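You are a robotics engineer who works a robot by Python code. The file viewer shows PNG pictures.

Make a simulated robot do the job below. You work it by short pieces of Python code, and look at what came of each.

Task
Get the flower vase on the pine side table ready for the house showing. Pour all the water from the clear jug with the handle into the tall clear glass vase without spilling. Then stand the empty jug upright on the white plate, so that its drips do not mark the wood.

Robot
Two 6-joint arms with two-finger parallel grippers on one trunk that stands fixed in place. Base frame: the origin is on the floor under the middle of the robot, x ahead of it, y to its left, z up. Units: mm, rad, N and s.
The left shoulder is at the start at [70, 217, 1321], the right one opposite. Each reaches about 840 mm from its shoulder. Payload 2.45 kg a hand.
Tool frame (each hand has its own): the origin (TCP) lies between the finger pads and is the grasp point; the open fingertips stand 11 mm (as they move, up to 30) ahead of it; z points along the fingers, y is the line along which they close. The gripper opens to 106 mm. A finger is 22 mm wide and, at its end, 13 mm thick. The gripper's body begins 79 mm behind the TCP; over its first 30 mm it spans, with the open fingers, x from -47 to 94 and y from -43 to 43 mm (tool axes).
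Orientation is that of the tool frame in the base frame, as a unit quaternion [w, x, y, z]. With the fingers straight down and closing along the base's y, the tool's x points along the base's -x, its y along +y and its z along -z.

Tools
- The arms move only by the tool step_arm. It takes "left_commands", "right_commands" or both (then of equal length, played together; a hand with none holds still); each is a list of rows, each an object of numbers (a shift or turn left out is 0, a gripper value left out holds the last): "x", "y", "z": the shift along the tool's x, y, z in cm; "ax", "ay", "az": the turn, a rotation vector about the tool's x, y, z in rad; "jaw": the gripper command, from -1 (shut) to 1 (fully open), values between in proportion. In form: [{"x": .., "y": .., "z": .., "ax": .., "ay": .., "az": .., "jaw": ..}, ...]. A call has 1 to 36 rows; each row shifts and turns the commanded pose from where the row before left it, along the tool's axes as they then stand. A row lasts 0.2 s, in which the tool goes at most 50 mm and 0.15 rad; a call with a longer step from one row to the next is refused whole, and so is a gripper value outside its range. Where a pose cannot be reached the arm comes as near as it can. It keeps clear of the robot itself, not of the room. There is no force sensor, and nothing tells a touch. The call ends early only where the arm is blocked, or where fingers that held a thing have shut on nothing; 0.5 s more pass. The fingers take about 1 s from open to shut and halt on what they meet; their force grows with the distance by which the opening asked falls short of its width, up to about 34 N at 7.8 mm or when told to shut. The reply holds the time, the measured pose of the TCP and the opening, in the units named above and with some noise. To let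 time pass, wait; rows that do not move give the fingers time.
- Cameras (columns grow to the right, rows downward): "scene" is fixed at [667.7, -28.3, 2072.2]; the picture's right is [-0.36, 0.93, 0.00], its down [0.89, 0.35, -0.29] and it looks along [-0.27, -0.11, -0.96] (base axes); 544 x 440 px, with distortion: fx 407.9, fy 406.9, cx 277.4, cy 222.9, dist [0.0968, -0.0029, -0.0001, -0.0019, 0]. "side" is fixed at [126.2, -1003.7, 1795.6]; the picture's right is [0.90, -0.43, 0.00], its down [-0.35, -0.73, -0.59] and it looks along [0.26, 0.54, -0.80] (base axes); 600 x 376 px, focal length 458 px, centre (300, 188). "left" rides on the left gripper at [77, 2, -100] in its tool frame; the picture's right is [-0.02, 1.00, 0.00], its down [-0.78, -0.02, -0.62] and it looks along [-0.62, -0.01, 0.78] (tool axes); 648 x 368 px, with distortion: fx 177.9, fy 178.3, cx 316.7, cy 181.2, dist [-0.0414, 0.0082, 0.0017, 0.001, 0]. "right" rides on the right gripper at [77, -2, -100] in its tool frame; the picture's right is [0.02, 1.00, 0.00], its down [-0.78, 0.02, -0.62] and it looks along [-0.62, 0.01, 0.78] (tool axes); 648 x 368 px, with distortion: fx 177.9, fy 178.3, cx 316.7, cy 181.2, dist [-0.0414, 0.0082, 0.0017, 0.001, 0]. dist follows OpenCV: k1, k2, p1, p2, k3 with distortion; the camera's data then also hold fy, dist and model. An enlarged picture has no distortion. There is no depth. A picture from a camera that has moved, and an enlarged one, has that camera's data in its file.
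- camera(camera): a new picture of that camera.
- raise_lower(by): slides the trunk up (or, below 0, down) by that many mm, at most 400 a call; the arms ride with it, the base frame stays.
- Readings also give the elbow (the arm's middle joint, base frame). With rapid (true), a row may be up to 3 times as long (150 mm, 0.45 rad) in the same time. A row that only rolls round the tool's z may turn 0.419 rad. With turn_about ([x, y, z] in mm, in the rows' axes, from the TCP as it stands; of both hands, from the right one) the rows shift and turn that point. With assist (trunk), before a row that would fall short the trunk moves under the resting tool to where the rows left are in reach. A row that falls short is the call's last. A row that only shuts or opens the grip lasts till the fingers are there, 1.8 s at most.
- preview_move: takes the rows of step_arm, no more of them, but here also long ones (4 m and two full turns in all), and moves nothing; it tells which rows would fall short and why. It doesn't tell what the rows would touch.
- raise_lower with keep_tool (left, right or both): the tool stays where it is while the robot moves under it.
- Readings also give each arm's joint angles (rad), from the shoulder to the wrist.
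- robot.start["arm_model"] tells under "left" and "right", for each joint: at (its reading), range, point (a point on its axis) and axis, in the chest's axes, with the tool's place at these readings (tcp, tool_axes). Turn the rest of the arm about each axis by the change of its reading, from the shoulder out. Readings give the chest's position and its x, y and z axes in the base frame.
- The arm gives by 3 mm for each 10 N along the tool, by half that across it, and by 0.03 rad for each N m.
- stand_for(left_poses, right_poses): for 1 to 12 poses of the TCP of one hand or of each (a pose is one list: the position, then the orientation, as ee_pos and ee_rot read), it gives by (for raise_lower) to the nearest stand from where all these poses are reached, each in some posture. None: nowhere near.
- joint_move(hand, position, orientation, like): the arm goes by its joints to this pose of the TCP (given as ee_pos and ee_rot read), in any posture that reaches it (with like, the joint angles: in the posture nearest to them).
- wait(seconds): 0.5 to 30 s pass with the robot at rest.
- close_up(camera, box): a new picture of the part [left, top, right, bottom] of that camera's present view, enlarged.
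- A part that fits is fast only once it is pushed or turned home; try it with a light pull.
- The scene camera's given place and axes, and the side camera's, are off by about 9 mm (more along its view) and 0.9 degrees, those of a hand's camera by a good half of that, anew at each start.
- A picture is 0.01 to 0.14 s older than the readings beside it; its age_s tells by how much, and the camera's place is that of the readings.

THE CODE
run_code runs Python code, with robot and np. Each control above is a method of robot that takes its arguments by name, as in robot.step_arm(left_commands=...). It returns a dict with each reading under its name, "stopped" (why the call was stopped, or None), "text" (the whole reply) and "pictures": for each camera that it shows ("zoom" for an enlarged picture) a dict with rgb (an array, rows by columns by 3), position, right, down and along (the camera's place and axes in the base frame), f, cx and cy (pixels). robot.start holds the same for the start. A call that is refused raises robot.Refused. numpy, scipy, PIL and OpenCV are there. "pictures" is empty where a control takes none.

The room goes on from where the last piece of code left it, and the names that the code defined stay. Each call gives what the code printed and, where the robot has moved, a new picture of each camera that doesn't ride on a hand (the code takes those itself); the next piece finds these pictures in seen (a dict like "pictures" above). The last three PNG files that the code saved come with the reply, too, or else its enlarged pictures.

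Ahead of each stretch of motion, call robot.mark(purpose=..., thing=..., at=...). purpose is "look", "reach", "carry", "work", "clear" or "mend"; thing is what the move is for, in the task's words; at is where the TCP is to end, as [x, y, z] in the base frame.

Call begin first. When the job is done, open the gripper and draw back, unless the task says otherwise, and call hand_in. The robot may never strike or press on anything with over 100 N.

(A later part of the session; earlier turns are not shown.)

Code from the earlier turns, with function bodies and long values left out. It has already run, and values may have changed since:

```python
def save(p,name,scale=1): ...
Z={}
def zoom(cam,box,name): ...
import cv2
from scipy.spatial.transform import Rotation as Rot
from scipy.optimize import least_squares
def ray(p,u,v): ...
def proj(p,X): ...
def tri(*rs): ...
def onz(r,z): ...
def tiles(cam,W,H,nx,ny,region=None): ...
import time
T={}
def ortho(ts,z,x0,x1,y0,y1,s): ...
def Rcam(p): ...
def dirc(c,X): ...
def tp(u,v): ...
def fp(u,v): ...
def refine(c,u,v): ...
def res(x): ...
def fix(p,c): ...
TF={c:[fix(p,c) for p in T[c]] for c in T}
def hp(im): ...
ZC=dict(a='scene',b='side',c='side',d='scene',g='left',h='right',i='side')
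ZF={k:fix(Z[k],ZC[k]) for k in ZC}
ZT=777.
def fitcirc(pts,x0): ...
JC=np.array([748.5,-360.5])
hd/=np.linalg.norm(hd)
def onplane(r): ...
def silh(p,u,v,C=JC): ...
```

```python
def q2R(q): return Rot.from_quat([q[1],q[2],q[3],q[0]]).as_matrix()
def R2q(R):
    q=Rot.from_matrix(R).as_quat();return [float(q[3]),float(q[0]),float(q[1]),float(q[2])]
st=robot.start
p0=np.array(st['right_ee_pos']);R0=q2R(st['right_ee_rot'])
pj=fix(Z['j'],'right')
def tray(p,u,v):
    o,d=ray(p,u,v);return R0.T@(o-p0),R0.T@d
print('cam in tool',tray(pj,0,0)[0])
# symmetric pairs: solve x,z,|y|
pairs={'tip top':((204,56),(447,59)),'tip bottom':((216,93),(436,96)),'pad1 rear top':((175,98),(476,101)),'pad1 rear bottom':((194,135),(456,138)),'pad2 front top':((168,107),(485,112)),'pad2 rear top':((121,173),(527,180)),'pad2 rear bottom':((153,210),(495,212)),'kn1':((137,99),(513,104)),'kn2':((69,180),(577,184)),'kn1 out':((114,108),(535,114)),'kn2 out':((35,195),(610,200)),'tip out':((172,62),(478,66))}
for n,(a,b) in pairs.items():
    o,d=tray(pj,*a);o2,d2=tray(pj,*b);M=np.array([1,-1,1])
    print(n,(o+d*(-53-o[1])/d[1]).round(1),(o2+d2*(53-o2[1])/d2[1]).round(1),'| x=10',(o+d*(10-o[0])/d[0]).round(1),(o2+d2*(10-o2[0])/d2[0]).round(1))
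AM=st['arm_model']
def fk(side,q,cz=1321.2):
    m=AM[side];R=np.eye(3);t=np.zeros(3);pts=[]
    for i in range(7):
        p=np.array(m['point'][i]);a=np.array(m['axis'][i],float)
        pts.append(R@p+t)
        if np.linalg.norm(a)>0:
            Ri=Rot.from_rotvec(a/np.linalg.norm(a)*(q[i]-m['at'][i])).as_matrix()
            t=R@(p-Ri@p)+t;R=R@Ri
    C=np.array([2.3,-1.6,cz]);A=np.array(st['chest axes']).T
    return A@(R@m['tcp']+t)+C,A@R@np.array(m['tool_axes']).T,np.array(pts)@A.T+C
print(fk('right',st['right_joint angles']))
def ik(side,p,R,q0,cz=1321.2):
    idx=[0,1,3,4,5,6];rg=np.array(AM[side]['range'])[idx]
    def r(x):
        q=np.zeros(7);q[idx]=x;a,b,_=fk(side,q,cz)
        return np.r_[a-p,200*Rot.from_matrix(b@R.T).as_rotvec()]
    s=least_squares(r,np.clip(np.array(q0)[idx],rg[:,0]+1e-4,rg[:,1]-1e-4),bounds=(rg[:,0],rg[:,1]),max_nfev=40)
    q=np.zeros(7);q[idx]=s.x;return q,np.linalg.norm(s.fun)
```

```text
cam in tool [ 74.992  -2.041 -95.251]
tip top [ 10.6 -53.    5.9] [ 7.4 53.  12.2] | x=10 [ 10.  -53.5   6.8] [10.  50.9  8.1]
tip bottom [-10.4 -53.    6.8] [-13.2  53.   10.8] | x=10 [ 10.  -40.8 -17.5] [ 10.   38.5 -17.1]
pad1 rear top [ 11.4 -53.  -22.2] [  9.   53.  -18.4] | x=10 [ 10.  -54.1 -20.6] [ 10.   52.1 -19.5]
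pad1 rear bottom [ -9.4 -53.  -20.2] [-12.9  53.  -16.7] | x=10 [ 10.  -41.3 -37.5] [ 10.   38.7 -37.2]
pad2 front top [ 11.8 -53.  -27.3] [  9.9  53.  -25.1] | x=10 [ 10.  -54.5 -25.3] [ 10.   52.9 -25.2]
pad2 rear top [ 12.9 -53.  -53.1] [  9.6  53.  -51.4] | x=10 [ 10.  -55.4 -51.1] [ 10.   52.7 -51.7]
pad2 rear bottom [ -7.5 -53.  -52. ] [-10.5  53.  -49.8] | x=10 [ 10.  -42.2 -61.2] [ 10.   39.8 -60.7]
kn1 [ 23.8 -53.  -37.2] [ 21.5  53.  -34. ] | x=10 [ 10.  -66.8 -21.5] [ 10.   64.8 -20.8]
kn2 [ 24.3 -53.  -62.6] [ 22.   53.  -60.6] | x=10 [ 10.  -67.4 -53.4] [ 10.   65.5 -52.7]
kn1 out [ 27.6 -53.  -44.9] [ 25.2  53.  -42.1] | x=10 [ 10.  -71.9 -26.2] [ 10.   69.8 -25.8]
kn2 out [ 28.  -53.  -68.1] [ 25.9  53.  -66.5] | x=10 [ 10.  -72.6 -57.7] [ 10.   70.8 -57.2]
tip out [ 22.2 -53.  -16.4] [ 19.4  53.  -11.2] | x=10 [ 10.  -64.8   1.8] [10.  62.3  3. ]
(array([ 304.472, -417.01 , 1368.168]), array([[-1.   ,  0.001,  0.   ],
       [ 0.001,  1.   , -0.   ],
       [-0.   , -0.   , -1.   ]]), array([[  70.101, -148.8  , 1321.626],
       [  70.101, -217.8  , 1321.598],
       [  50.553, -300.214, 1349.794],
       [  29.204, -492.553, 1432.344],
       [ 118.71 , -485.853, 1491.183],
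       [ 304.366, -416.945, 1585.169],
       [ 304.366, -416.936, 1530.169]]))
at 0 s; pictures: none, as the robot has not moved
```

```python
JC=np.array([749.6,-360.8]);VC=np.array([436.9,-547.0]);VZ=996.8;PC=np.array([266.,-647.8])
def toolR(az,pitch):
    a=np.radians(az);p=np.radians(pitch)
    z=np.array([np.cos(a)*np.cos(p),np.sin(a)*np.cos(p),-np.sin(p)]);x=np.array([np.cos(a)*np.sin(p),np.sin(a)*np.sin(p),np.cos(p)])
    return np.c_[x,np.cross(z,x),z]
def dvase(P):
    P=np.atleast_2d(P);r=np.linalg.norm(P[:,:2]-VC,axis=1)
    return np.hypot(np.maximum(r-54,0),np.maximum(P[:,2]-VZ,0)).min()
def seg(a,b,n=30): return a+np.linspace(0,1,n)[:,None]*(b-a)
rng=np.random.default_rng(0)
def allik(side,p,R,cz,n=25):
    rg=np.array(AM[side]['range']);out=[]
    for k in range(n):
        q,e=ik(side,p,R,rng.uniform(rg[:,0],rg[:,1]),cz)
        if e<1 and not any(np.abs(q-o).max()<.05 for o in out): out.append(q)
    return out
for az,pi in [(41,20),(35,15),(26,10),(21,0)]:
  for cz in (1050,1150,1220):
    R=toolR(az,pi);p=np.r_[JC,936]+9*R[:,2]
    for q in allik('right',p,R,cz):
        pts=fk('right',q,cz)[2];q2,e=ik('right',p-50*R[:,2],R,q,cz);pt2=fk('right',q2,cz)[2]
        print(az,pi,cz,q.round(2),pts[3].round(),pts[5].round(),round(dvase(seg(pts[4],pts[5]))),round(dvase(seg(pt2[4],pt2[5]))))
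zoom('scene',[70,0,350,130],'m');zoom('side',[0,0,300,150],'n');zoom('scene',[420,50,544,330],'o2')
```

```text
41 20 1050 [ 1.05  0.51  0.    0.75  1.34 -1.25  2.01] [ 310. -364.  947.] [ 602. -489. 1007.] 61 20
41 20 1150 [ 1.    0.48  0.    0.52  1.43 -1.16  1.74] [ 309. -354. 1033.] [ 602. -489. 1007.] 65 25
35 15 1050 [ 0.9   0.53  0.    0.94  1.4  -1.09  2.11] [ 289. -368.  914.] [ 585. -476.  990.] 60 19
35 15 1150 [ 0.83  0.49  0.    0.76  1.53 -1.01  1.83] [ 284. -357.  995.] [ 585. -476.  990.] 63 22
35 15 1220 [ 0.94  0.44  0.    0.36  1.65 -1.    1.48] [ 306. -344. 1086.] [ 585. -476.  990.] 73 28
35 15 1220 [ 1.13  0.43  0.    0.03  1.67 -1.02  1.3 ] [ 327. -342. 1132.] [ 585. -476.  990.] 80 44
26 10 1050 [ 0.74  0.53  0.    1.15 -1.77  0.86 -0.89] [ 265. -369.  882.] [ 566. -451.  972.] 69 33
26 10 1050 [ 0.74  0.53  0.    1.15  1.37 -0.86  2.25] [ 265. -369.  882.] [ 566. -451.  972.] 69 33
26 10 1150 [ 0.67  0.48  0.    0.97 -1.58  0.77 -1.21] [ 256. -355.  961.] [ 566. -451.  972.] 73 37
26 10 1150 [ 0.67  0.48  0.    0.97  1.56 -0.77  1.93] [ 256. -355.  961.] [ 566. -451.  972.] 73 37
26 10 1220 [ 0.7   0.43  0.    0.72  1.75 -0.77  1.61] [ 267. -342. 1032.] [ 566. -451.  972.] 78 41
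26 10 1220 [ 0.7   0.43  0.    0.72 -1.39  0.77 -1.53] [ 267. -342. 1032.] [ 566. -451.  972.] 78 41
21 0 1050 [ 0.64  0.52  0.    1.21  1.53 -0.63  2.13] [ 249. -365.  861.] [ 555. -435.  936.] 78 47
21 0 1050 [ 0.64  0.52  0.    1.21 -1.61  0.63 -1.01] [ 249. -365.  861.] [ 555. -435.  936.] 78 47
21 0 1150 [ 0.59  0.45  0.    0.99 -1.28  0.61 -1.47] [ 244. -348.  945.] [ 555. -435.  936.] 83 51
21 0 1150 [ 0.59  0.45  0.    0.99  1.86 -0.61  1.67] [ 244. -348.  945.] [ 555. -435.  936.] 83 51
21 0 1220 [ 0.65  0.4   0.    0.69  2.1  -0.69  1.29] [ 260. -333. 1020.] [ 555. -435.  936.] 88 55
21 0 1220 [ 0.65  0.4   0.    0.7  -1.04  0.69 -1.85] [ 260. -333. 1020.] [ 555. -435.  936.] 88 55
m (442, 544, 3) {'position': array([ 667.7,  -28.3, 2072.2]), 'right': array([-0.363,  0.932,  0.   ]), 'down': array([ 0.892,  0.347, -0.29 ]), 'along': array([-0.27 , -0.105, -0.957]), 'f': 811.9, 'cx': 400.4, 'cy': 435.7, 'age_s': 0.046}
n (376, 600, 3) {'position': array([  126.2, -1003.7,  1795.6]), 'right': array([ 0.903, -0.43 ,  0.   ]), 'down': array([-0.346, -0.727, -0.594]), 'along': array([ 0.255,  0.536, -0.805]), 'f': 916.9, 'cx': 600.0, 'cy': 376.0, 'age_s': 0.032}
o2 (442, 544, 3) {'position': array([ 667.7,  -28.3, 2072.2]), 'right': array([-0.363,  0.932,  0.   ]), 'down': array([ 0.892,  0.347, -0.29 ]), 'along': array([-0.27 , -0.105, -0.957]), 'f': 656.1, 'cx': 110.1, 'cy': 271.6, 'age_s': 0.046}
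at 0 s; pictures: m.png, n.png, o2.png
```

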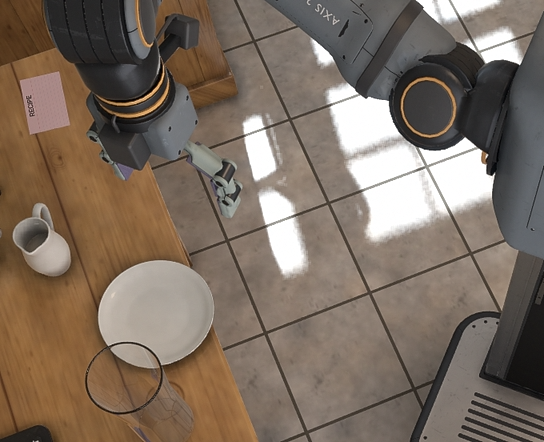

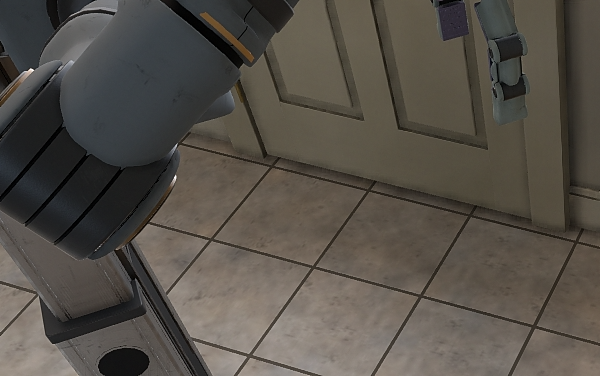

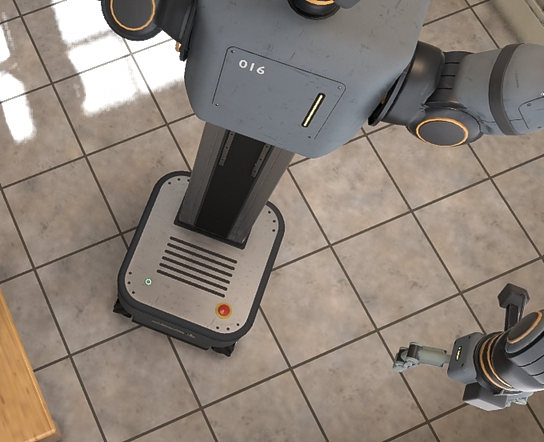

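```python
AL=-25.;GR,GH=86.6,174.8;AZ0=-49.1
def jugR(az,tilt): # columns: spout dir, left, up
    return Rot.from_euler('ZY',[az,tilt],degrees=True).as_matrix()
Gp=np.array([-GR,0,GH]);GRm=toolR(0,AL)
LIP=np.array([63.4,0,212.])
def from_base(b,az,tilt=0):
    J=jugR(az,tilt);return b+J@Gp,J@GRm
def from_lip(l,az,tilt):
    J=jugR(az,tilt);return l+J@(Gp-LIP),J@GRm
def dirv(az): return np.array([np.cos(np.radians(az)),np.sin(np.radians(az)),0])
rg=np.array(AM['right']['range'])
def marg(q):
    m=np.minimum(q-rg[:,0],rg[:,1]-q);m[2]=9;return m.min().round(2)
for cz in (1100,1150,1190):
    print('cz',cz)
    for q in allik('right',*from_base(np.r_[JC,ZT],AZ0),cz): print(' grasp',q.round(2),marg(q),fk('right',q,cz)[2][[3,5]].round().tolist())
    for az in (-50,-70,-90,-110):
        for tilt in (40,75,115):
            for q in allik('right',*from_lip(np.r_[VC,VZ+20]-20*dirv(az),az,tilt),cz,10): print('  pour',az,tilt,q.round(2),marg(q),fk('right',q,cz)[2][[3,5]].round().tolist())
    for az in (-50,-70,-90):
        for q in allik('right',*from_base(np.r_[PC,ZT+6],az),cz,10): print('   place',az,q.round(2),marg(q),fk('right',q,cz)[2][[3,5]].round().tolist())
```

```text
cz 1100
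 grasp [ 0.52 -0.16  0.    1.14 -2.18 -0.95 -1.36] 0.25 [[241.0, -172.0, 860.0], [564.0, -147.0, 860.0]]
 grasp [ 0.52 -0.16  0.    1.14  0.96  0.95  1.78] 0.01 [[241.0, -172.0, 860.0], [564.0, -147.0, 860.0]]
  pour -50 115 [-0.29  2.42  0.    0.96  2.44 -1.75 -2.67] 0.15 [[162.0, -415.0, 1305.0], [443.0, -555.0, 1385.0]]
  pour -70 75 [ 0.24  2.49  0.    2.04  1.8  -1.43 -1.54] 0.08 [[42.0, -399.0, 1337.0], [357.0, -327.0, 1318.0]]
  pour -70 115 [-0.28  2.41  0.    0.96  2.43 -1.75 -2.32] 0.16 [[159.0, -417.0, 1305.0], [440.0, -556.0, 1385.0]]
  pour -90 40 [ 0.58 -0.23  0.    2.06 -1.65 -1.69 -2.63] 0.17 [[255.0, -150.0, 875.0], [437.0, -179.0, 1141.0]]
  pour -90 115 [-0.26  2.4   0.    0.98  2.42 -1.75 -1.96] 0.17 [[155.0, -419.0, 1305.0], [437.0, -557.0, 1385.0]]
  pour -110 40 [ 0.87 -0.05  0.    1.5  -1.68 -2.   -2.33] 0.0 [[316.0, -203.0, 931.0], [563.0, -201.0, 1141.0]]
  pour -110 115 [-0.24  2.39  0.    1.    2.4  -1.75 -1.61] 0.17 [[151.0, -421.0, 1305.0], [434.0, -556.0, 1385.0]]
cz 1150
 grasp [ 0.54 -0.14  0.    0.96 -2.25 -1.04 -1.2 ] 0.26 [[246.0, -176.0, 912.0], [564.0, -147.0, 860.0]]
  pour -50 115 [-0.23  2.32  0.    1.13  2.35 -1.64 -2.58] 0.24 [[145.0, -435.0, 1341.0], [443.0, -555.0, 1385.0]]
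  pour -70 75 [ 0.22  2.31  0.    2.14  1.63 -1.48 -1.41] 0.25 [[54.0, -437.0, 1353.0], [357.0, -327.0, 1318.0]]
  pour -70 115 [-0.22  2.31  0.    1.14  2.33 -1.65 -2.23] 0.25 [[143.0, -437.0, 1340.0], [440.0, -556.0, 1385.0]]
  pour -90 40 [ 0.44 -0.23  0.    2.07 -1.62 -1.67 -2.5 ] 0.17 [[221.0, -149.0, 902.0], [437.0, -179.0, 1141.0]]
  pour -90 115 [-0.2   2.3   0.    1.15  2.32 -1.65 -1.88] 0.26 [[139.0, -439.0, 1339.0], [437.0, -557.0, 1385.0]]
  pour -110 40 [ 0.76 -0.05  0.    1.51 -1.64 -2.01 -2.23] 0.0 [[297.0, -203.0, 956.0], [563.0, -201.0, 1141.0]]
  pour -110 115 [-0.18  2.29  0.    1.17  2.3  -1.66 -1.52] 0.28 [[134.0, -442.0, 1338.0], [434.0, -556.0, 1385.0]]
cz 1190
 grasp [ 0.59 -0.13  0.    0.75 -2.3  -1.14 -1.06] 0.27 [[258.0, -179.0, 961.0], [564.0, -147.0, 860.0]]
  pour -50 115 [-0.21  2.24  0.    1.24  2.27 -1.57 -2.53] 0.32 [[137.0, -451.0, 1366.0], [443.0, -555.0, 1385.0]]
  pour -70 75 [ 0.2   2.14  0.    2.21  1.46 -1.57 -1.33] 0.3 [[68.0, -469.0, 1353.0], [357.0, -327.0, 1318.0]]
  pour -70 115 [-0.19  2.23  0.    1.25  2.25 -1.58 -2.17] 0.34 [[134.0, -453.0, 1364.0], [440.0, -556.0, 1385.0]]
  pour -90 40 [ 0.34 -0.23  0.    2.05 -1.59 -1.66 -2.39] 0.17 [[195.0, -151.0, 927.0], [437.0, -179.0, 1141.0]]
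  pour -90 115 [-0.17  2.22  0.    1.26  2.24 -1.59 -1.82] 0.35 [[130.0, -455.0, 1362.0], [437.0, -557.0, 1385.0]]
  pour -110 40 [ 0.69 -0.05  0.    1.49 -1.6  -2.01 -2.13] 0.0 [[282.0, -203.0, 980.0], [563.0, -201.0, 1141.0]]
  pour -110 115 [-0.15  2.2   0.    1.28  2.22 -1.59 -1.46] 0.36 [[126.0, -458.0, 1360.0], [434.0, -556.0, 1385.0]]
   place -90 [-0.59  0.74  0.    1.91 -1.3  -1.92 -1.36] 0.09 [[-28.0, -419.0, 991.0], [266.0, -364.0, 866.0]]
at 0 s; pictures: none, as the robot has not moved
```

```python
t=time.time()
for cz in (1300,1380,1460):
    for az in (-50,-65,-80,-95,-110):
        q=np.array([0.3,0,0,2,-1.6,-1.5,-2.]);row=[]
        for tilt in (20,40,60,75,90,100,112):
            q,e=ik('right',*from_lip(np.r_[VC,VZ+20+max(0,60-tilt)]-20*dirv(az),az,tilt),q,cz)
            row.append((tilt,q.round(2)[[0,1,3,4,5,6]].tolist(),round(e)))
        print(cz,az);[print('    ',r) for r in row]
print(time.time()-t)
```

```text
1300 -50
     (20, [-0.88, 0.42, 2.42, -1.43, -1.2, -1.46], 0)
     (40, [-0.71, 0.77, 2.51, -0.86, -1.56, -1.65], 42)
     (60, [-0.25, 1.57, 2.51, 0.49, -1.89, -1.29], 53)
     (75, [0.06, 1.57, 2.32, 0.93, -1.85, -1.56], 58)
     (90, [0.22, 1.57, 1.98, 1.25, -1.79, -1.91], 42)
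     (100, [0.25, 1.57, 1.78, 1.4, -1.76, -2.09], 20)
     (112, [0.5, 1.28, 1.55, 1.23, -2.01, -2.32], 5)
1300 -65
     (20, [-0.52, -0.21, 2.26, -1.76, -0.99, -1.7], 0)
     (40, [-0.36, -0.08, 2.5, -1.15, -1.31, -2.28], 0)
     (60, [-0.08, 0.58, 2.49, -0.45, -2.01, -2.12], 22)
     (75, [0.06, 1.57, 2.3, 0.93, -1.86, -1.37], 17)
     (90, [0.2, 1.57, 2.01, 1.22, -1.8, -1.63], 17)
     (100, [0.24, 1.57, 1.81, 1.37, -1.77, -1.81], 7)
     (112, [0.49, 1.29, 1.55, 1.23, -2.01, -2.05], 7)
1300 -80
     (20, [-0.18, -0.28, 1.98, -1.88, -1.27, -1.77], 0)
     (40, [-0.04, -0.26, 2.2, -1.46, -1.43, -2.21], 0)
     (60, [0.19, 0.19, 2.26, -0.88, -2.01, -2.34], 7)
     (75, [0.25, 0.28, 2.2, -0.75, -2.01, -2.28], 68)
     (90, [0.32, 1.34, 2.0, 1.02, -2.01, -1.49], 6)
     (100, [0.4, 1.32, 1.8, 1.13, -2.01, -1.62], 4)
     (112, [0.49, 1.29, 1.56, 1.23, -2.01, -1.79], 8)
1300 -95
     (20, [0.17, -0.19, 1.6, -1.86, -1.63, -1.78], 0)
     (40, [0.26, -0.16, 1.84, -1.54, -1.73, -2.07], 0)
     (60, [0.38, 0.07, 1.97, -1.11, -2.01, -2.22], 14)
     (75, [0.39, 0.2, 2.0, -0.9, -2.01, -2.16], 70)
     (90, [0.32, 1.32, 1.97, 1.02, -2.01, -1.28], 31)
     (100, [0.4, 1.32, 1.79, 1.13, -2.01, -1.38], 19)
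     (112, [0.48, 1.3, 1.56, 1.23, -2.01, -1.52], 10)
1300 -110
     (20, [0.53, -0.08, 1.11, -1.76, -1.95, -1.68], 0)
     (40, [0.56, -0.04, 1.4, -1.49, -1.99, -1.89], 0)
     (60, [0.53, 0.07, 1.67, -1.19, -2.01, -2.0], 36)
     (75, [0.53, 0.21, 1.75, -0.93, -2.01, -1.96], 80)
     (90, [0.33, 1.31, 1.91, 1.03, -2.01, -1.07], 54)
     (100, [0.4, 1.31, 1.77, 1.13, -2.01, -1.14], 33)
     (112, [0.47, 1.3, 1.56, 1.24, -2.01, -1.26], 12)
1380 -50
     (20, [-0.8, 0.21, 2.15, -1.67, -1.03, -1.24], 0)
     (40, [-0.88, 0.86, 2.48, -0.81, -1.48, -1.45], 0)
     (60, [-0.64, 1.57, 2.49, 0.15, -1.74, -1.08], 34)
     (75, [-0.27, 1.57, 2.32, 0.7, -1.66, -1.39], 54)
     (90, [-0.05, 1.57, 2.0, 1.14, -1.59, -1.8], 46)
     (100, [0.01, 1.57, 1.79, 1.35, -1.56, -2.04], 27)
     (112, [0.24, 1.32, 1.56, 1.28, -1.78, -2.29], 0)
1380 -65
     (20, [-0.51, -0.13, 2.0, -1.82, -1.09, -1.44], 0)
     (40, [-0.47, -0.05, 2.31, -1.21, -1.21, -1.98], 0)
     (60, [-0.29, 0.78, 2.42, -0.22, -1.88, -1.76], 0)
     (75, [-0.23, 1.57, 2.3, 0.76, -1.68, -1.23], 13)
     (90, [-0.05, 1.57, 2.02, 1.12, -1.61, -1.54], 20)
     (100, [0.0, 1.57, 1.82, 1.32, -1.57, -1.75], 13)
     (112, [0.27, 1.3, 1.55, 1.24, -1.81, -2.04], 0)
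1380 -80
     (20, [-0.18, -0.2, 1.74, -1.86, -1.36, -1.54], 0)
     (40, [-0.14, -0.19, 2.04, -1.43, -1.41, -1.95], 0)
     (60, [0.02, 0.21, 2.18, -0.78, -1.89, -2.11], 0)
     (75, [0.02, 1.02, 2.2, 0.4, -2.01, -1.49], 16)
     (90, [0.13, 1.25, 1.99, 0.88, -1.9, -1.46], 0)
     (100, [0.12, 1.41, 1.82, 1.17, -1.74, -1.54], 0)
     (112, [0.29, 1.27, 1.55, 1.21, -1.85, -1.78], 0)
1380 -95
     (20, [0.17, -0.15, 1.36, -1.8, -1.69, -1.54], 0)
     (40, [0.18, -0.13, 1.69, -1.47, -1.71, -1.84], 0)
     (60, [0.27, 0.11, 1.88, -0.96, -1.98, -2.0], 0)
     (75, [0.25, 0.36, 1.95, -0.55, -2.01, -1.89], 45)
     (90, [0.23, 1.1, 1.92, 0.76, -2.01, -1.34], 19)
     (100, [0.32, 1.12, 1.75, 0.9, -2.01, -1.43], 2)
     (112, [0.32, 1.24, 1.54, 1.17, -1.88, -1.53], 0)
1380 -110
     (20, [0.6, -0.07, 0.76, -1.63, -1.98, -1.37], 0)
     (40, [0.51, -0.04, 1.24, -1.39, -1.96, -1.65], 0)
     (60, [0.46, 0.1, 1.55, -1.03, -2.01, -1.79], 19)
     (75, [0.43, 0.28, 1.68, -0.68, -2.01, -1.74], 56)
     (90, [0.27, 1.07, 1.85, 0.76, -2.01, -1.15], 40)
     (100, [0.34, 1.11, 1.71, 0.9, -2.01, -1.2], 16)
     (112, [0.35, 1.21, 1.53, 1.15, -1.91, -1.28], 0)
1460 -50
     (20, [-0.69, 0.13, 1.84, -1.86, -1.02, -1.0], 0)
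     (40, [-0.79, 0.38, 2.22, -1.1, -1.08, -1.51], 0)
     (60, [-0.88, 1.57, 2.37, -0.04, -1.5, -0.93], 7)
     (75, [-0.57, 1.57, 2.26, 0.46, -1.42, -1.23], 36)
     (90, [-0.31, 1.57, 1.99, 1.0, -1.34, -1.69], 37)
     (100, [-0.24, 1.57, 1.79, 1.28, -1.3, -1.98], 21)
     (112, [0.11, 1.23, 1.53, 1.19, -1.63, -2.31], 0)
1460 -65
     (20, [-0.43, -0.08, 1.7, -1.88, -1.17, -1.2], 0)
     (40, [-0.48, -0.03, 2.08, -1.3, -1.14, -1.72], 0)
     (60, [-0.38, 0.47, 2.25, -0.5, -1.6, -1.84], 0)
     (75, [-0.38, 1.29, 2.24, 0.44, -1.6, -1.33], 0)
     (90, [-0.3, 1.57, 2.01, 0.99, -1.37, -1.44], 11)
     (100, [-0.23, 1.57, 1.81, 1.25, -1.33, -1.69], 7)
     (112, [0.13, 1.21, 1.52, 1.16, -1.66, -2.06], 0)
1460 -80
     (20, [-0.12, -0.15, 1.43, -1.85, -1.45, -1.3], 0)
     (40, [-0.17, -0.14, 1.82, -1.42, -1.39, -1.7], 0)
     (60, [-0.09, 0.16, 2.03, -0.79, -1.7, -1.93], 0)
     (75, [-0.01, 0.62, 2.07, -0.08, -1.95, -1.74], 0)
     (90, [0.0, 1.08, 1.94, 0.66, -1.8, -1.5], 0)
     (100, [0.01, 1.24, 1.79, 0.99, -1.66, -1.56], 0)
     (112, [0.15, 1.19, 1.52, 1.13, -1.69, -1.8], 0)
1460 -95
     (20, [0.26, -0.12, 0.99, -1.73, -1.75, -1.27], 0)
     (40, [0.16, -0.11, 1.47, -1.42, -1.68, -1.6], 0)
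     (60, [0.17, 0.09, 1.74, -0.91, -1.84, -1.8], 0)
     (75, [0.2, 0.4, 1.84, -0.35, -2.01, -1.73], 8)
     (90, [0.21, 0.81, 1.81, 0.4, -2.01, -1.49], 2)
     (100, [0.19, 1.02, 1.7, 0.78, -1.87, -1.44], 0)
     (112, [0.17, 1.17, 1.51, 1.11, -1.72, -1.55], 0)
1460 -110
     (20, [0.79, -0.06, 0.19, -1.45, -1.92, -0.97], 16)
     (40, [0.52, -0.03, 0.96, -1.29, -1.9, -1.39], 0)
     (60, [0.43, 0.11, 1.38, -0.9, -1.97, -1.59], 0)
     (75, [0.38, 0.32, 1.57, -0.48, -2.01, -1.58], 22)
     (90, [0.29, 0.76, 1.69, 0.35, -2.01, -1.32], 20)
     (100, [0.31, 0.9, 1.6, 0.64, -1.99, -1.29], 0)
     (112, [0.19, 1.15, 1.5, 1.09, -1.75, -1.3], 0)
1.4538140296936035
at 0 s; pictures: none, as the robot has not moved
```

```python
def show(q): return q.round(2)[[0,1,3,4,5,6]].tolist()
for cz in (1200,1320,1440):
    for az in (-20,0,20,35):
        q=np.array([-0.8,1,0,2,-1.,-1.,-1.]);row=[]
        for tilt in (20,40,60,75,90,100,112):
            q,e=ik('right',*from_lip(np.r_[VC,VZ+20+max(0,60-tilt)]-20*dirv(az),az,tilt),q,cz)
            row.append((tilt,show(q),round(e)))
        print(cz,az);[print('    ',r) for r in row]
for cz in (1100,1190,1280,1360):
    for az in (-10,-30,-50,-70,-90,-105):
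        q,e=ik('right',*from_base(np.r_[PC,ZT+6],az),np.array([-0.6,.7,0,1.9,-1.3,-1.5,-1.3]),cz);print('place',cz,az,show(q),round(e))
```

```text
1200 -20
     (20, [-1.15, 1.3, 2.38, -1.32, -1.88, -0.96], 126)
     (40, [-1.09, 1.51, 2.51, -0.96, -2.01, -1.09], 170)
     (60, [0.43, 1.59, 2.42, 1.07, -2.01, -1.97], 155)
     (75, [0.6, 1.57, 1.94, 1.38, -1.97, -2.49], 109)
     (90, [0.59, 1.57, 1.73, 1.47, -1.94, -2.68], 51)
     (100, [0.56, 1.57, 1.65, 1.51, -1.92, -2.74], 11)
     (112, [0.62, 1.44, 1.58, 1.42, -2.01, -2.8], 35)
1200 0
     (20, [-1.15, 1.35, 1.27, -1.93, -1.86, 0.3], 151)
     (40, [-1.15, 1.55, 0.53, -2.24, -1.96, 1.13], 201)
     (60, [-0.9, 1.83, 0.14, -2.86, -2.01, 1.78], 197)
     (75, [-1.07, 2.03, 0.03, -2.86, -2.01, 2.03], 176)
     (90, [-1.13, 2.15, 0.03, -2.86, -2.01, 2.21], 153)
     (100, [-1.15, 2.21, 0.03, -2.86, -2.01, 2.31], 141)
     (112, [-1.15, 2.28, 0.03, -2.86, -2.01, 2.43], 134)
1200 20
     (20, [-1.15, 1.48, 0.7, -2.12, -2.0, 0.91], 88)
     (40, [-0.74, 1.56, 0.33, -2.72, -2.01, 1.32], 117)
     (60, [-0.86, 1.8, 0.21, -2.86, -2.01, 1.54], 127)
     (75, [-1.06, 2.0, 0.03, -2.86, -2.01, 1.73], 124)
     (90, [-1.13, 2.13, 0.03, -2.86, -2.01, 1.87], 121)
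     (100, [-1.15, 2.2, 0.03, -2.86, -2.01, 1.97], 123)
     (112, [-1.15, 2.28, 0.03, -2.86, -2.01, 2.09], 132)
1200 35
     (20, [-1.04, 1.52, 0.56, -2.28, -2.01, 1.07], 29)
     (40, [-0.63, 1.59, 0.35, -2.86, -2.01, 1.3], 55)
     (60, [-0.87, 1.82, 0.24, -2.86, -2.01, 1.39], 75)
     (75, [-1.05, 1.99, 0.08, -2.86, -2.01, 1.52], 86)
     (90, [-1.14, 2.12, 0.03, -2.86, -2.01, 1.64], 98)
     (100, [-1.15, 2.2, 0.03, -2.86, -2.01, 1.72], 110)
     (112, [-1.15, 2.28, 0.03, -2.86, -2.01, 1.83], 131)
1320 -20
     (20, [-1.15, 1.01, 1.99, -1.64, -1.46, -0.58], 67)
     (40, [-1.15, 1.27, 2.35, -1.04, -1.63, -1.01], 117)
     (60, [-0.73, 1.57, 2.51, -0.1, -1.78, -1.31], 151)
     (75, [0.08, 1.57, 2.12, 1.09, -1.71, -2.17], 136)
     (90, [0.2, 1.57, 1.76, 1.41, -1.69, -2.6], 82)
     (100, [0.2, 1.57, 1.65, 1.49, -1.69, -2.72], 42)
     (112, [0.45, 1.28, 1.53, 1.24, -1.96, -2.84], 0)
1320 0
     (20, [-1.15, 1.18, 1.38, -2.03, -1.59, 0.18], 76)
     (40, [-1.15, 1.3, 1.23, -2.11, -1.53, 0.4], 141)
     (60, [-1.01, 1.57, 0.72, -2.66, -1.58, 1.25], 182)
     (75, [-1.07, 1.87, 0.49, -2.86, -1.69, 1.74], 181)
     (90, [-1.15, 2.04, 0.36, -2.86, -1.76, 2.01], 165)
     (100, [-1.15, 2.11, 0.37, -2.86, -1.76, 2.14], 156)
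     (112, [-1.15, 2.19, 0.4, -2.86, -1.74, 2.28], 152)
1320 20
     (20, [-1.15, 1.35, 0.98, -2.23, -1.73, 0.63], 31)
     (40, [-1.15, 1.48, 0.77, -2.39, -1.73, 0.85], 82)
     (60, [-0.91, 1.62, 0.59, -2.86, -1.69, 1.25], 115)
     (75, [-1.09, 1.87, 0.43, -2.86, -1.76, 1.49], 127)
     (90, [-1.15, 2.02, 0.35, -2.86, -1.79, 1.69], 131)
     (100, [-1.15, 2.1, 0.37, -2.86, -1.78, 1.8], 137)
     (112, [-1.15, 2.19, 0.41, -2.86, -1.75, 1.93], 149)
1320 35
     (20, [-0.54, 1.22, 0.56, -2.86, -1.82, 1.02], 2)
     (40, [-1.15, 1.57, 0.64, -2.48, -1.79, 0.93], 29)
     (60, [-0.96, 1.68, 0.54, -2.86, -1.74, 1.15], 64)
     (75, [-1.13, 1.9, 0.39, -2.86, -1.81, 1.31], 87)
     (90, [-1.15, 2.03, 0.35, -2.86, -1.81, 1.47], 107)
     (100, [-1.15, 2.1, 0.37, -2.86, -1.79, 1.56], 124)
     (112, [-1.15, 2.19, 0.41, -2.86, -1.76, 1.68], 148)
1440 -20
     (20, [-1.14, 0.88, 1.8, -1.82, -1.19, -0.38], 0)
     (40, [-1.15, 1.03, 1.98, -1.39, -1.14, -0.68], 57)
     (60, [-1.15, 1.46, 2.2, -0.66, -1.35, -0.94], 98)
     (75, [-0.6, 1.57, 2.21, 0.4, -1.34, -1.62], 119)
     (90, [-0.22, 1.57, 1.79, 1.28, -1.3, -2.48], 82)
     (100, [-0.17, 1.57, 1.66, 1.45, -1.32, -2.67], 43)
     (112, [-0.4, 1.84, 1.54, 1.83, -1.13, -2.82], 0)
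1440 0
     (20, [-1.15, 1.07, 1.42, -2.11, -1.31, 0.13], 0)
     (40, [-1.15, 1.18, 1.39, -2.11, -1.21, 0.21], 67)
     (60, [-1.15, 1.38, 1.28, -2.21, -1.07, 0.51], 120)
     (75, [-1.01, 1.65, 1.0, -2.86, -1.08, 1.42], 144)
     (90, [-1.15, 1.92, 0.87, -2.86, -1.17, 1.75], 142)
     (100, [-1.15, 2.01, 0.87, -2.86, -1.15, 1.87], 139)
     (112, [-1.15, 2.09, 0.88, -2.86, -1.13, 2.01], 142)
1440 20
     (20, [-0.59, 0.96, 0.7, -2.84, -1.57, 0.76], 0)
     (40, [-1.15, 1.36, 1.03, -2.42, -1.38, 0.62], 25)
     (60, [-1.15, 1.54, 0.93, -2.59, -1.31, 0.88], 72)
     (75, [-1.08, 1.71, 0.86, -2.86, -1.28, 1.24], 97)
     (90, [-1.15, 1.91, 0.81, -2.86, -1.27, 1.45], 112)
     (100, [-1.15, 2.0, 0.84, -2.86, -1.22, 1.55], 123)
     (112, [-1.15, 2.09, 0.88, -2.86, -1.15, 1.67], 140)
1440 35
     (20, [-0.63, 1.08, 0.71, -2.86, -1.56, 0.84], 54)
     (40, [-0.84, 1.32, 0.8, -2.86, -1.45, 0.85], 13)
     (60, [-1.02, 1.57, 0.83, -2.86, -1.37, 0.95], 29)
     (75, [-1.14, 1.78, 0.77, -2.86, -1.38, 1.11], 61)
     (90, [-1.15, 1.92, 0.78, -2.86, -1.32, 1.24], 91)
     (100, [-1.15, 2.0, 0.81, -2.86, -1.26, 1.32], 113)
     (112, [-1.15, 2.09, 0.88, -2.86, -1.16, 1.42], 139)
place 1100 -10 [-1.15, 1.2, 1.01, -1.77, -2.01, 0.47] 92
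place 1100 -30 [-1.15, 1.18, 1.51, -1.53, -2.01, -0.16] 109
place 1100 -50 [-1.12, 1.17, 1.89, -1.34, -2.01, -0.68] 95
place 1100 -70 [-0.85, 1.03, 2.06, -1.27, -2.01, -1.17] 68
place 1100 -90 [-0.54, 0.89, 2.04, -1.27, -2.01, -1.55] 39
place 1100 -105 [-0.29, 0.77, 1.9, -1.35, -2.01, -1.76] 24
place 1190 -10 [-1.15, 1.09, 1.14, -1.87, -1.86, 0.34] 37
place 1190 -30 [-1.15, 1.04, 1.5, -1.64, -1.82, -0.14] 50
place 1190 -50 [-1.15, 1.08, 1.85, -1.34, -1.91, -0.6] 32
place 1190 -70 [-1.03, 1.1, 2.02, -1.12, -2.01, -0.93] 3
place 1190 -90 [-0.59, 0.74, 1.91, -1.3, -1.92, -1.36] 0
place 1190 -105 [-0.3, 0.6, 1.72, -1.4, -1.96, -1.55] 0
place 1280 -10 [-0.96, 0.89, 1.03, -2.1, -1.68, 0.37] 0
place 1280 -30 [-1.09, 0.89, 1.43, -1.78, -1.61, -0.1] 0
place 1280 -50 [-0.99, 0.78, 1.64, -1.6, -1.6, -0.51] 0
place 1280 -70 [-0.74, 0.6, 1.69, -1.52, -1.63, -0.88] 0
place 1280 -90 [-0.43, 0.46, 1.57, -1.51, -1.75, -1.17] 0
place 1280 -105 [-0.18, 0.41, 1.37, -1.5, -1.87, -1.3] 0
place 1360 -10 [-0.29, 0.65, 0.19, -2.56, -1.84, 0.67] 5
place 1360 -30 [-0.7, 0.61, 0.98, -2.13, -1.53, 0.1] 0
place 1360 -50 [-0.69, 0.52, 1.24, -1.88, -1.48, -0.33] 0
place 1360 -70 [-0.52, 0.41, 1.3, -1.72, -1.55, -0.68] 0
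place 1360 -90 [-0.25, 0.33, 1.16, -1.62, -1.71, -0.93] 0
place 1360 -105 [0.01, 0.3, 0.9, -1.54, -1.84, -1.0] 0
at 0 s; pictures: none, as the robot has not moved
```

```python
for az in (-70,-75,-80):
    q=np.array([0.3,0,0,2,-1.6,-1.5,-2.]);print(az)
    for tilt in range(40,121,8):
        q,e=ik('right',*from_lip(np.r_[VC,VZ+20+max(0,60-tilt)]-20*dirv(az),az,tilt),q,1460)
        print('   ',tilt,show(q),round(e),fk('right',q,1460)[2][[3,5]].round().tolist())
poses=[]
for tilt in (30,50,60,68,76,84,92,100,112):
    p,R=from_lip(np.r_[VC,VZ+20+max(0,60-tilt)]-20*dirv(-75),-75,tilt);poses.append(p.tolist()+R2q(R))
print(robot.stand_for(right_poses=poses)['text'])
pg,Rg=from_base(np.r_[JC,ZT],AZ0);print(pg)
pre=pg-90*Rg[:,2]
print(robot.stand_for(right_poses=[pg.tolist()+R2q(Rg),pre.tolist()+R2q(Rg)])['text'])
pre=pg-80*dirv(AZ0)
q1,e=ik('right',pre+[0,0,135],Rg,[0.59,-.13,0,.75,-2.3,-1.14,-1.06]);print(pre,show(q1),e)
q0=np.array(st['right_joint angles'])
for s in np.linspace(0,1,11):
    p,R,pts=fk('right',q0+s*(q1-q0));u=pre+[0,0,135]-p0;u/=np.linalg.norm(u)
    print(p.round(),R[:,2].round(2),pts[3].round(),pts[5].round(),round(np.linalg.norm(np.cross(p-p0,u))))
```

```text
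-70
    40 [-0.38, -0.09, 2.0, -1.35, -1.21, -1.73] 0 [[-12.0, -191.0, 1174.0], [311.0, -201.0, 1161.0]]
    48 [-0.35, 0.01, 2.1, -1.09, -1.34, -1.88] 0 [[-4.0, -222.0, 1171.0], [318.0, -220.0, 1200.0]]
    56 [-0.3, 0.2, 2.17, -0.79, -1.53, -1.93] 0 [[11.0, -277.0, 1173.0], [327.0, -246.0, 1236.0]]
    64 [-0.25, 0.47, 2.21, -0.42, -1.72, -1.86] 0 [[33.0, -352.0, 1196.0], [338.0, -277.0, 1272.0]]
    72 [-0.21, 0.8, 2.2, 0.04, -1.81, -1.66] 0 [[56.0, -432.0, 1252.0], [351.0, -312.0, 1307.0]]
    80 [-0.22, 1.17, 2.15, 0.51, -1.7, -1.44] 0 [[74.0, -491.0, 1340.0], [366.0, -352.0, 1336.0]]
    88 [-0.31, 1.57, 2.04, 0.95, -1.39, -1.32] 2 [[98.0, -515.0, 1451.0], [384.0, -395.0, 1358.0]]
    96 [-0.25, 1.57, 1.9, 1.15, -1.35, -1.5] 4 [[99.0, -515.0, 1453.0], [404.0, -440.0, 1374.0]]
    104 [-0.12, 1.45, 1.74, 1.24, -1.44, -1.73] 0 [[95.0, -513.0, 1420.0], [416.0, -490.0, 1384.0]]
    112 [0.14, 1.21, 1.52, 1.15, -1.67, -1.97] 0 [[114.0, -496.0, 1359.0], [434.0, -538.0, 1387.0]]
    120 [0.37, 1.05, 1.26, 1.05, -1.82, -2.18] 0 [[150.0, -476.0, 1333.0], [451.0, -586.0, 1381.0]]
-75
    40 [-0.28, -0.12, 1.92, -1.4, -1.3, -1.72] 0 [[18.0, -181.0, 1168.0], [341.0, -191.0, 1161.0]]
    48 [-0.25, -0.04, 2.02, -1.15, -1.4, -1.87] 0 [[25.0, -207.0, 1165.0], [347.0, -211.0, 1200.0]]
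    56 [-0.21, 0.12, 2.09, -0.87, -1.57, -1.94] 0 [[38.0, -253.0, 1165.0], [354.0, -237.0, 1236.0]]
    64 [-0.15, 0.35, 2.14, -0.54, -1.76, -1.91] 0 [[56.0, -319.0, 1179.0], [362.0, -269.0, 1272.0]]
    72 [-0.11, 0.63, 2.14, -0.12, -1.88, -1.75] 0 [[73.0, -394.0, 1219.0], [372.0, -306.0, 1307.0]]
    80 [-0.09, 0.93, 2.1, 0.33, -1.85, -1.57] 0 [[84.0, -457.0, 1281.0], [383.0, -347.0, 1336.0]]
    88 [-0.1, 1.2, 2.01, 0.72, -1.69, -1.47] 0 [[89.0, -495.0, 1349.0], [395.0, -392.0, 1359.0]]
    96 [-0.11, 1.36, 1.89, 1.01, -1.54, -1.51] 0 [[93.0, -509.0, 1396.0], [408.0, -439.0, 1375.0]]
    104 [-0.03, 1.33, 1.72, 1.14, -1.56, -1.69] 0 [[98.0, -507.0, 1388.0], [421.0, -488.0, 1384.0]]
    112 [0.14, 1.2, 1.52, 1.14, -1.68, -1.89] 0 [[115.0, -495.0, 1357.0], [434.0, -538.0, 1387.0]]
    120 [0.34, 1.07, 1.27, 1.08, -1.8, -2.08] 0 [[146.0, -479.0, 1336.0], [448.0, -587.0, 1381.0]]
-80
    40 [-0.17, -0.14, 1.82, -1.42, -1.39, -1.7] 0 [[49.0, -177.0, 1165.0], [373.0, -184.0, 1161.0]]
    48 [-0.15, -0.06, 1.93, -1.2, -1.48, -1.84] 0 [[55.0, -199.0, 1162.0], [376.0, -205.0, 1200.0]]
    56 [-0.11, 0.07, 2.01, -0.94, -1.62, -1.92] 0 [[66.0, -239.0, 1162.0], [381.0, -231.0, 1236.0]]
    64 [-0.07, 0.27, 2.06, -0.63, -1.79, -1.91] 0 [[81.0, -296.0, 1172.0], [387.0, -264.0, 1272.0]]
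    72 [-0.02, 0.52, 2.07, -0.24, -1.92, -1.8] 0 [[94.0, -365.0, 1201.0], [393.0, -301.0, 1307.0]]
    80 [0.0, 0.78, 2.04, 0.19, -1.94, -1.63] 0 [[101.0, -428.0, 1250.0], [401.0, -343.0, 1336.0]]
    88 [0.01, 1.03, 1.97, 0.58, -1.83, -1.51] 0 [[101.0, -472.0, 1306.0], [409.0, -389.0, 1359.0]]
    96 [0.0, 1.2, 1.86, 0.88, -1.7, -1.52] 0 [[100.0, -495.0, 1352.0], [417.0, -437.0, 1375.0]]
    104 [0.04, 1.25, 1.71, 1.07, -1.64, -1.63] 0 [[103.0, -500.0, 1368.0], [426.0, -487.0, 1384.0]]
    112 [0.15, 1.19, 1.52, 1.13, -1.69, -1.8] 0 [[116.0, -494.0, 1356.0], [435.0, -538.0, 1387.0]]
    120 [0.32, 1.09, 1.28, 1.11, -1.78, -1.99] 0 [[141.0, -482.0, 1340.0], [444.0, -588.0, 1381.0]]
by: None
[ 692.899 -295.343  951.8  ]
by: -700.0
[ 640.52  -234.875  951.8  ] [0.36, -0.28, 1.06, -2.4, -1.12, -1.18] 3.474906299579692e-11
[ 304. -417. 1368.] [ 0. -0. -1.] [  29. -493. 1432.] [ 304. -417. 1585.] 1
[ 383. -487. 1337.] [ 0.2  -0.14 -0.97] [  67. -511. 1380.] [ 339. -457. 1548.] 99
[ 446. -555. 1301.] [ 0.32 -0.31 -0.9 ] [ 104. -515. 1324.] [ 377. -488. 1496.] 189
[ 491. -611. 1258.] [ 0.34 -0.49 -0.8 ] [ 137. -504. 1266.] [ 416. -504. 1431.] 263
[ 517. -649. 1209.] [ 0.29 -0.67 -0.68] [ 166. -479. 1211.] [ 454. -503. 1356.] 316
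[ 531. -660. 1161.] [ 0.2  -0.82 -0.53] [ 189. -440. 1160.] [ 488. -482. 1277.] 342
[ 541. -641. 1122.] [ 0.12 -0.93 -0.35] [ 204. -391. 1118.] [ 515. -439. 1197.] 338
[ 557. -588. 1095.] [ 0.12 -0.98 -0.13] [ 213. -332. 1085.] [ 532. -374. 1123.] 303
[ 583. -503. 1081.] [ 0.21 -0.97  0.09] [ 215. -268. 1065.] [ 538. -291. 1061.] 235
[ 615. -384. 1079.] [ 0.39 -0.88  0.28] [ 210. -202. 1058.] [ 531. -194. 1017.] 134
[ 641. -235. 1087.] [ 0.59 -0.69  0.42] [ 200. -136. 1065.] [512. -86. 995.] 0
at 0 s; pictures: scene, side
```

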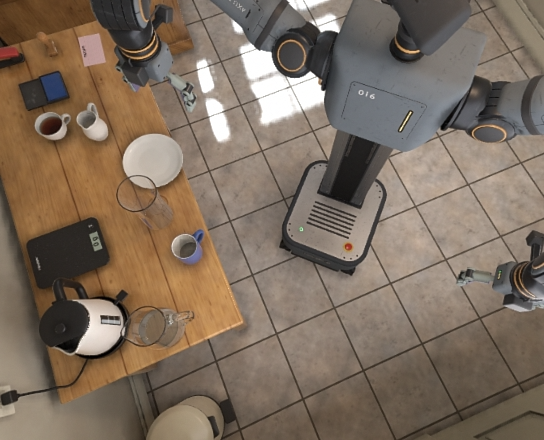

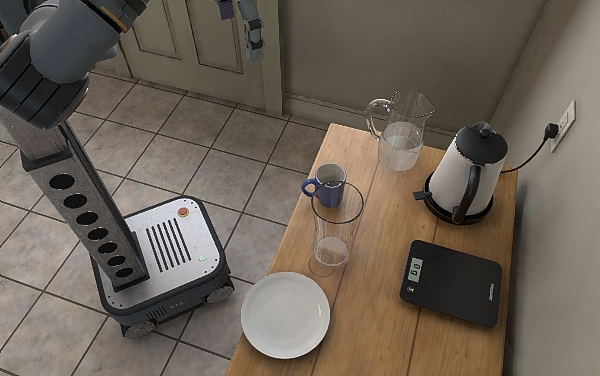

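```python
def sf(*prs,side='right'):
    r=robot.stand_for(**{side+'_poses':[list(map(float,p))+R2q(R) for p,R in prs]});return r.get('by',r['text'])
t=time.time()
print('grasp',sf((pg,Rg)),'pre',sf((pre,Rg)),sf((pg-40*dirv(AZ0),Rg)))
for tilt in (0,30,50,60,68,76,84,92,100,112):
    print(tilt,sf(from_lip(np.r_[VC,VZ+20+max(0,60-tilt)]-20*dirv(-75),-75,tilt)),round(time.time()-t))
def rowto(pa,Ra,pb,Rb):
    d=Ra.T@(pb-pa)/10;r=Rot.from_matrix(Ra.T@Rb).as_rotvec()
    return dict(x=float(d[0]),y=float(d[1]),z=float(d[2]),ax=float(r[0]),ay=float(r[1]),az=float(r[2]))
print(robot.preview_move(right_commands=[rowto(p0,R0,pre+[0,0,135],Rg)])['text'])
print(robot.preview_move(right_commands=[rowto(p0,R0,pg+[0,0,135],Rg)])['text'])
```

```text
grasp -400.0 pre -700.0 -500.0
0 0.0 1
30 -500.0 1
50 0.0 1
60 100.0 1
68 0.0 1
76 0.0 2
84 0.0 2
92 -100.0 2
100 0.0 2
112 0.0 2
right hand would fall short: row 1 (row 1: joint 2 at its end (1 is at the shoulder); short by 402.0 mm and 2.286 rad; the last pose is in reach with the trunk moved by -550.0 mm; with assist the robot looks for a place from which the rows are in reach)
right hand would fall short: row 1 (row 1: joint 2 at its end (1 is at the shoulder); short by 418.0 mm and 2.286 rad; another posture of the arm reaches the last pose; with assist the robot looks for a place from which the rows are in reach)
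at 0 s; pictures: scene, side
```

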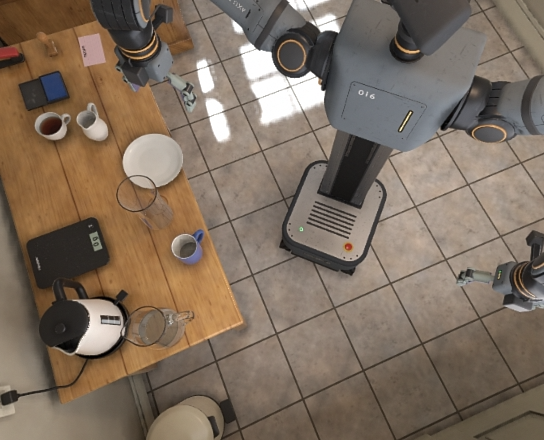

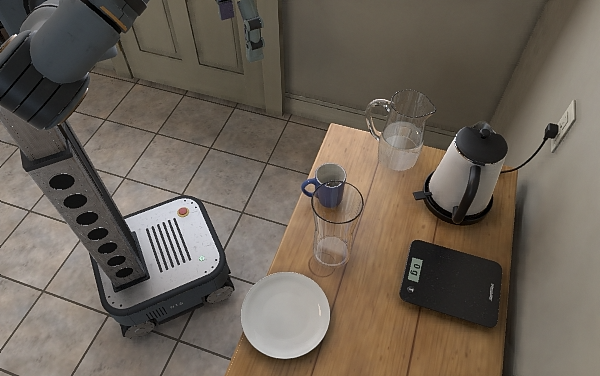

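```python
def reach(p,R):
    t=robot.preview_move(right_commands=[rowto(p0,R0,p,R)])['text']
    return ('another posture' in t) or ('fall short' not in t),t
for base in ([0.55,0,0,.9,-2.3,-1.1,-1.1],[0.2,0,0,1.4,-1.8,-1.3,-1.5],[-0.28,0,0,1.92,-1.4,-1.3,-1.72],[.9,0,0,1.0,-2.0,-1.1,-1.5]):
    o=[]
    for q2 in (0,-.05,-.1,-.14,-.18,-.22,-.26,-.3):
        q=np.array(base,float);q[1]=q2;p,R,_=fk('right',q);ok,t=reach(p,R);o.append((q2,ok))
    print(base,o)
for base in ([-.11,.63,0,2.14,-.12,-1.88,-1.75],):
    o=[]
    for q6 in (-1.7,-1.8,-1.88,-1.94,-2.0):
        q=np.array(base,float);q[5]=q6;p,R,_=fk('right',q);ok,t=reach(p,R);o.append((q6,ok))
    print(o)
for az in (-75,-80):
  print([(tilt,reach(from_lip(np.r_[VC,VZ+20-140+max(0,60-tilt)]-20*dirv(az),az,tilt)[0],jugR(az,tilt)@GRm)[0]) for tilt in (0,15,30,40,50,60,68,76,84,92,100,112)])
```

```text
[0.55, 0, 0, 0.9, -2.3, -1.1, -1.1] [(0, True), (-0.05, True), (-0.1, True), (-0.14, True), (-0.18, True), (-0.22, True), (-0.26, False), (-0.3, False)]
[0.2, 0, 0, 1.4, -1.8, -1.3, -1.5] [(0, True), (-0.05, True), (-0.1, True), (-0.14, True), (-0.18, False), (-0.22, False), (-0.26, False), (-0.3, False)]
[-0.28, 0, 0, 1.92, -1.4, -1.3, -1.72] [(0, True), (-0.05, True), (-0.1, True), (-0.14, True), (-0.18, False), (-0.22, False), (-0.26, False), (-0.3, False)]
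[0.9, 0, 0, 1.0, -2.0, -1.1, -1.5] [(0, True), (-0.05, True), (-0.1, True), (-0.14, True), (-0.18, True), (-0.22, True), (-0.26, True), (-0.3, True)]
[(-1.7, True), (-1.8, True), (-1.88, True), (-1.94, True), (-2.0, True)]
[(0, True), (15, True), (30, True), (40, True), (50, True), (60, True), (68, True), (76, True), (84, True), (92, True), (100, True), (112, True)]
[(0, True), (15, True), (30, True), (40, True), (50, True), (60, True), (68, True), (76, True), (84, True), (92, True), (100, True), (112, True)]
at 0 s; pictures: scene, side
```

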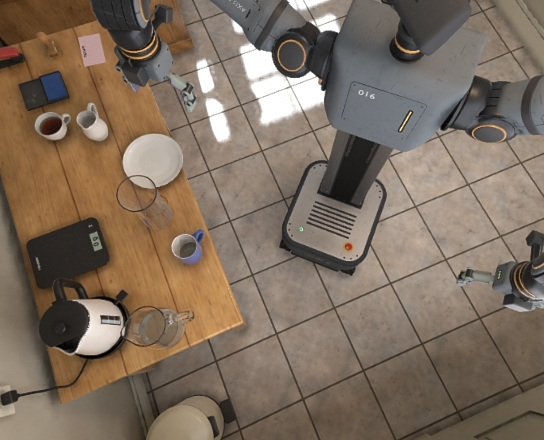

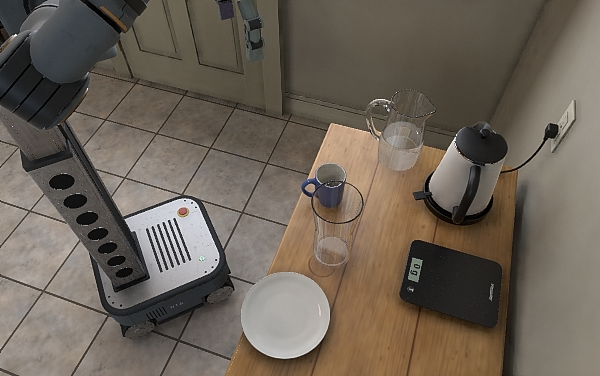

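```python
pa=pg-15*dirv(AZ0)+[0,0,190]
q1,e=ik('right',pa,Rg,[0.59,-.13,0,.75,-2.3,-1.14,-1.06]);print(show(q1),e)
robot.mark(purpose='reach',thing='clear jug with the handle',at=pg.round().tolist())
try:
    r=robot.joint_move(hand='right',position=pa.tolist(),orientation=R2q(Rg),like=q1.tolist());print(r['text'])
    H1=robot.camera(camera='right')['pictures']['right'];save(H1,'h1.png',2)
except robot.Refused as e: print('refused',e)
```

```text
[0.49, -0.18, 1.09, -2.24, -1.0, -1.28] 1.7163820765635117e-13
refused it found no way there; nothing moved
at 0 s; pictures: scene, side
```

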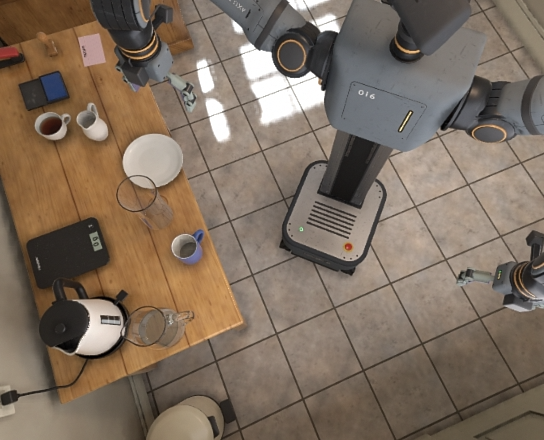

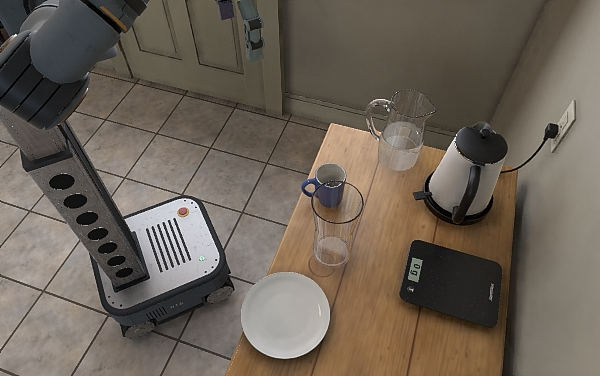

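```python
from scipy.optimize import minimize
idx=[0,1,3,4,5,6]
pa=pg-15*dirv(AZ0)+[0,0,175]
q1,e=ik('right',pa,Rg,[0.59,-.13,0,.75,-2.3,-1.14,-1.06]);print(show(q1),e)
def qpath(x,S):
    a=np.zeros(7);b=np.zeros(7);a[idx]=x[:6];b[idx]=x[6:]
    return [q0+s*(q1-q0)+np.sin(np.pi*s)*a+np.sin(2*np.pi*s)*b for s in S]
def rs(x):
    Q=qpath(x,np.linspace(0,1,17));Fk=[fk('right',q) for q in Q];r=[]
    for i in range(16):
        r+=list((Fk[i+1][0]-Fk[i][0])/50)+list(Rot.from_matrix(Fk[i][1].T@Fk[i+1][1]).as_rotvec()/.2)+list((Q[i+1]-Q[i])/.4)
    for q in Q[1:]:
        r+=[30*min(0,q[5]+1.97),30*min(0,q[1]+.18)]
    return r
s=least_squares(rs,np.zeros(12));xq=s.x
Q=qpath(xq,np.linspace(0,1,27));Fk=[fk('right',q) for q in Q]
for q,f in list(zip(Q,Fk))[::2]: print(show(q),f[0].round(),f[1][:,2].round(2),f[2][5].round())
PS=[(p0,R0)]+[(f[0],f[1]) for f in Fk[1:]]
rows=[rowto(*a,*b) for a,b in zip(PS,PS[1:])]
def mx(rows): return max(np.linalg.norm([r.get(k,0) for k in 'xyz']) for r in rows),max(np.linalg.norm([r.get(k,0) for k in ('ax','ay','az')]) for r in rows)
print(mx(rows));print(robot.preview_move(right_commands=rows)['text'])
```

```text
[0.49, -0.17, 1.03, -2.26, -1.03, -1.23] 1.290501605776397e-13
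[0.61, 1.96, 1.92, 2.14, -2.01, 0.36] [ 304. -417. 1368.] [ 0. -0. -1.] [ 304. -417. 1585.]
[0.53, 1.83, 1.96, 1.81, -1.97, 0.18] [ 349. -453. 1326.] [ 0.06 -0.18 -0.98] [ 336. -415. 1539.]
[0.47, 1.68, 1.99, 1.47, -1.93, 0.0] [ 394. -482. 1289.] [ 0.15 -0.33 -0.93] [ 361. -411. 1492.]
[0.41, 1.5, 2.0, 1.12, -1.87, -0.19] [ 442. -502. 1257.] [ 0.27 -0.44 -0.86] [ 382. -407. 1443.]
[0.38, 1.28, 2.0, 0.75, -1.8, -0.41] [ 488. -512. 1230.] [ 0.4  -0.52 -0.76] [ 401. -400. 1394.]
[0.36, 1.04, 1.98, 0.38, -1.71, -0.62] [ 528. -515. 1207.] [ 0.49 -0.59 -0.64] [ 421. -388. 1346.]
[0.36, 0.78, 1.93, -0.0, -1.62, -0.84] [ 558. -511. 1185.] [ 0.53 -0.67 -0.53] [ 444. -367. 1299.]
[0.37, 0.52, 1.85, -0.38, -1.51, -1.03] [ 577. -498. 1165.] [ 0.5  -0.75 -0.42] [ 468. -335. 1257.]
[0.39, 0.29, 1.76, -0.74, -1.41, -1.19] [ 591. -475. 1150.] [ 0.45 -0.83 -0.32] [ 493. -294. 1219.]
[0.42, 0.1, 1.64, -1.09, -1.31, -1.29] [ 603. -442. 1143.] [ 0.4 -0.9 -0.2] [ 516. -248. 1186.]
[0.44, -0.04, 1.5, -1.41, -1.23, -1.35] [ 617. -405. 1144.] [ 0.38 -0.92 -0.05] [ 535. -205. 1154.]
[0.46, -0.12, 1.35, -1.71, -1.15, -1.34] [ 637. -367. 1147.] [ 0.41 -0.9   0.13] [ 548. -171. 1119.]
[0.48, -0.16, 1.19, -1.99, -1.09, -1.3] [ 659. -328. 1143.] [ 0.48 -0.82  0.3 ] [ 554. -149. 1079.]
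[0.49, -0.17, 1.03, -2.26, -1.03, -1.23] [ 683. -284. 1127.] [ 0.59 -0.69  0.42] [ 554. -135. 1035.]
(np.float64(3.4786389822605557), np.float64(0.13891242031053916))
every row is in reach
at 0 s; pictures: scene, side
```

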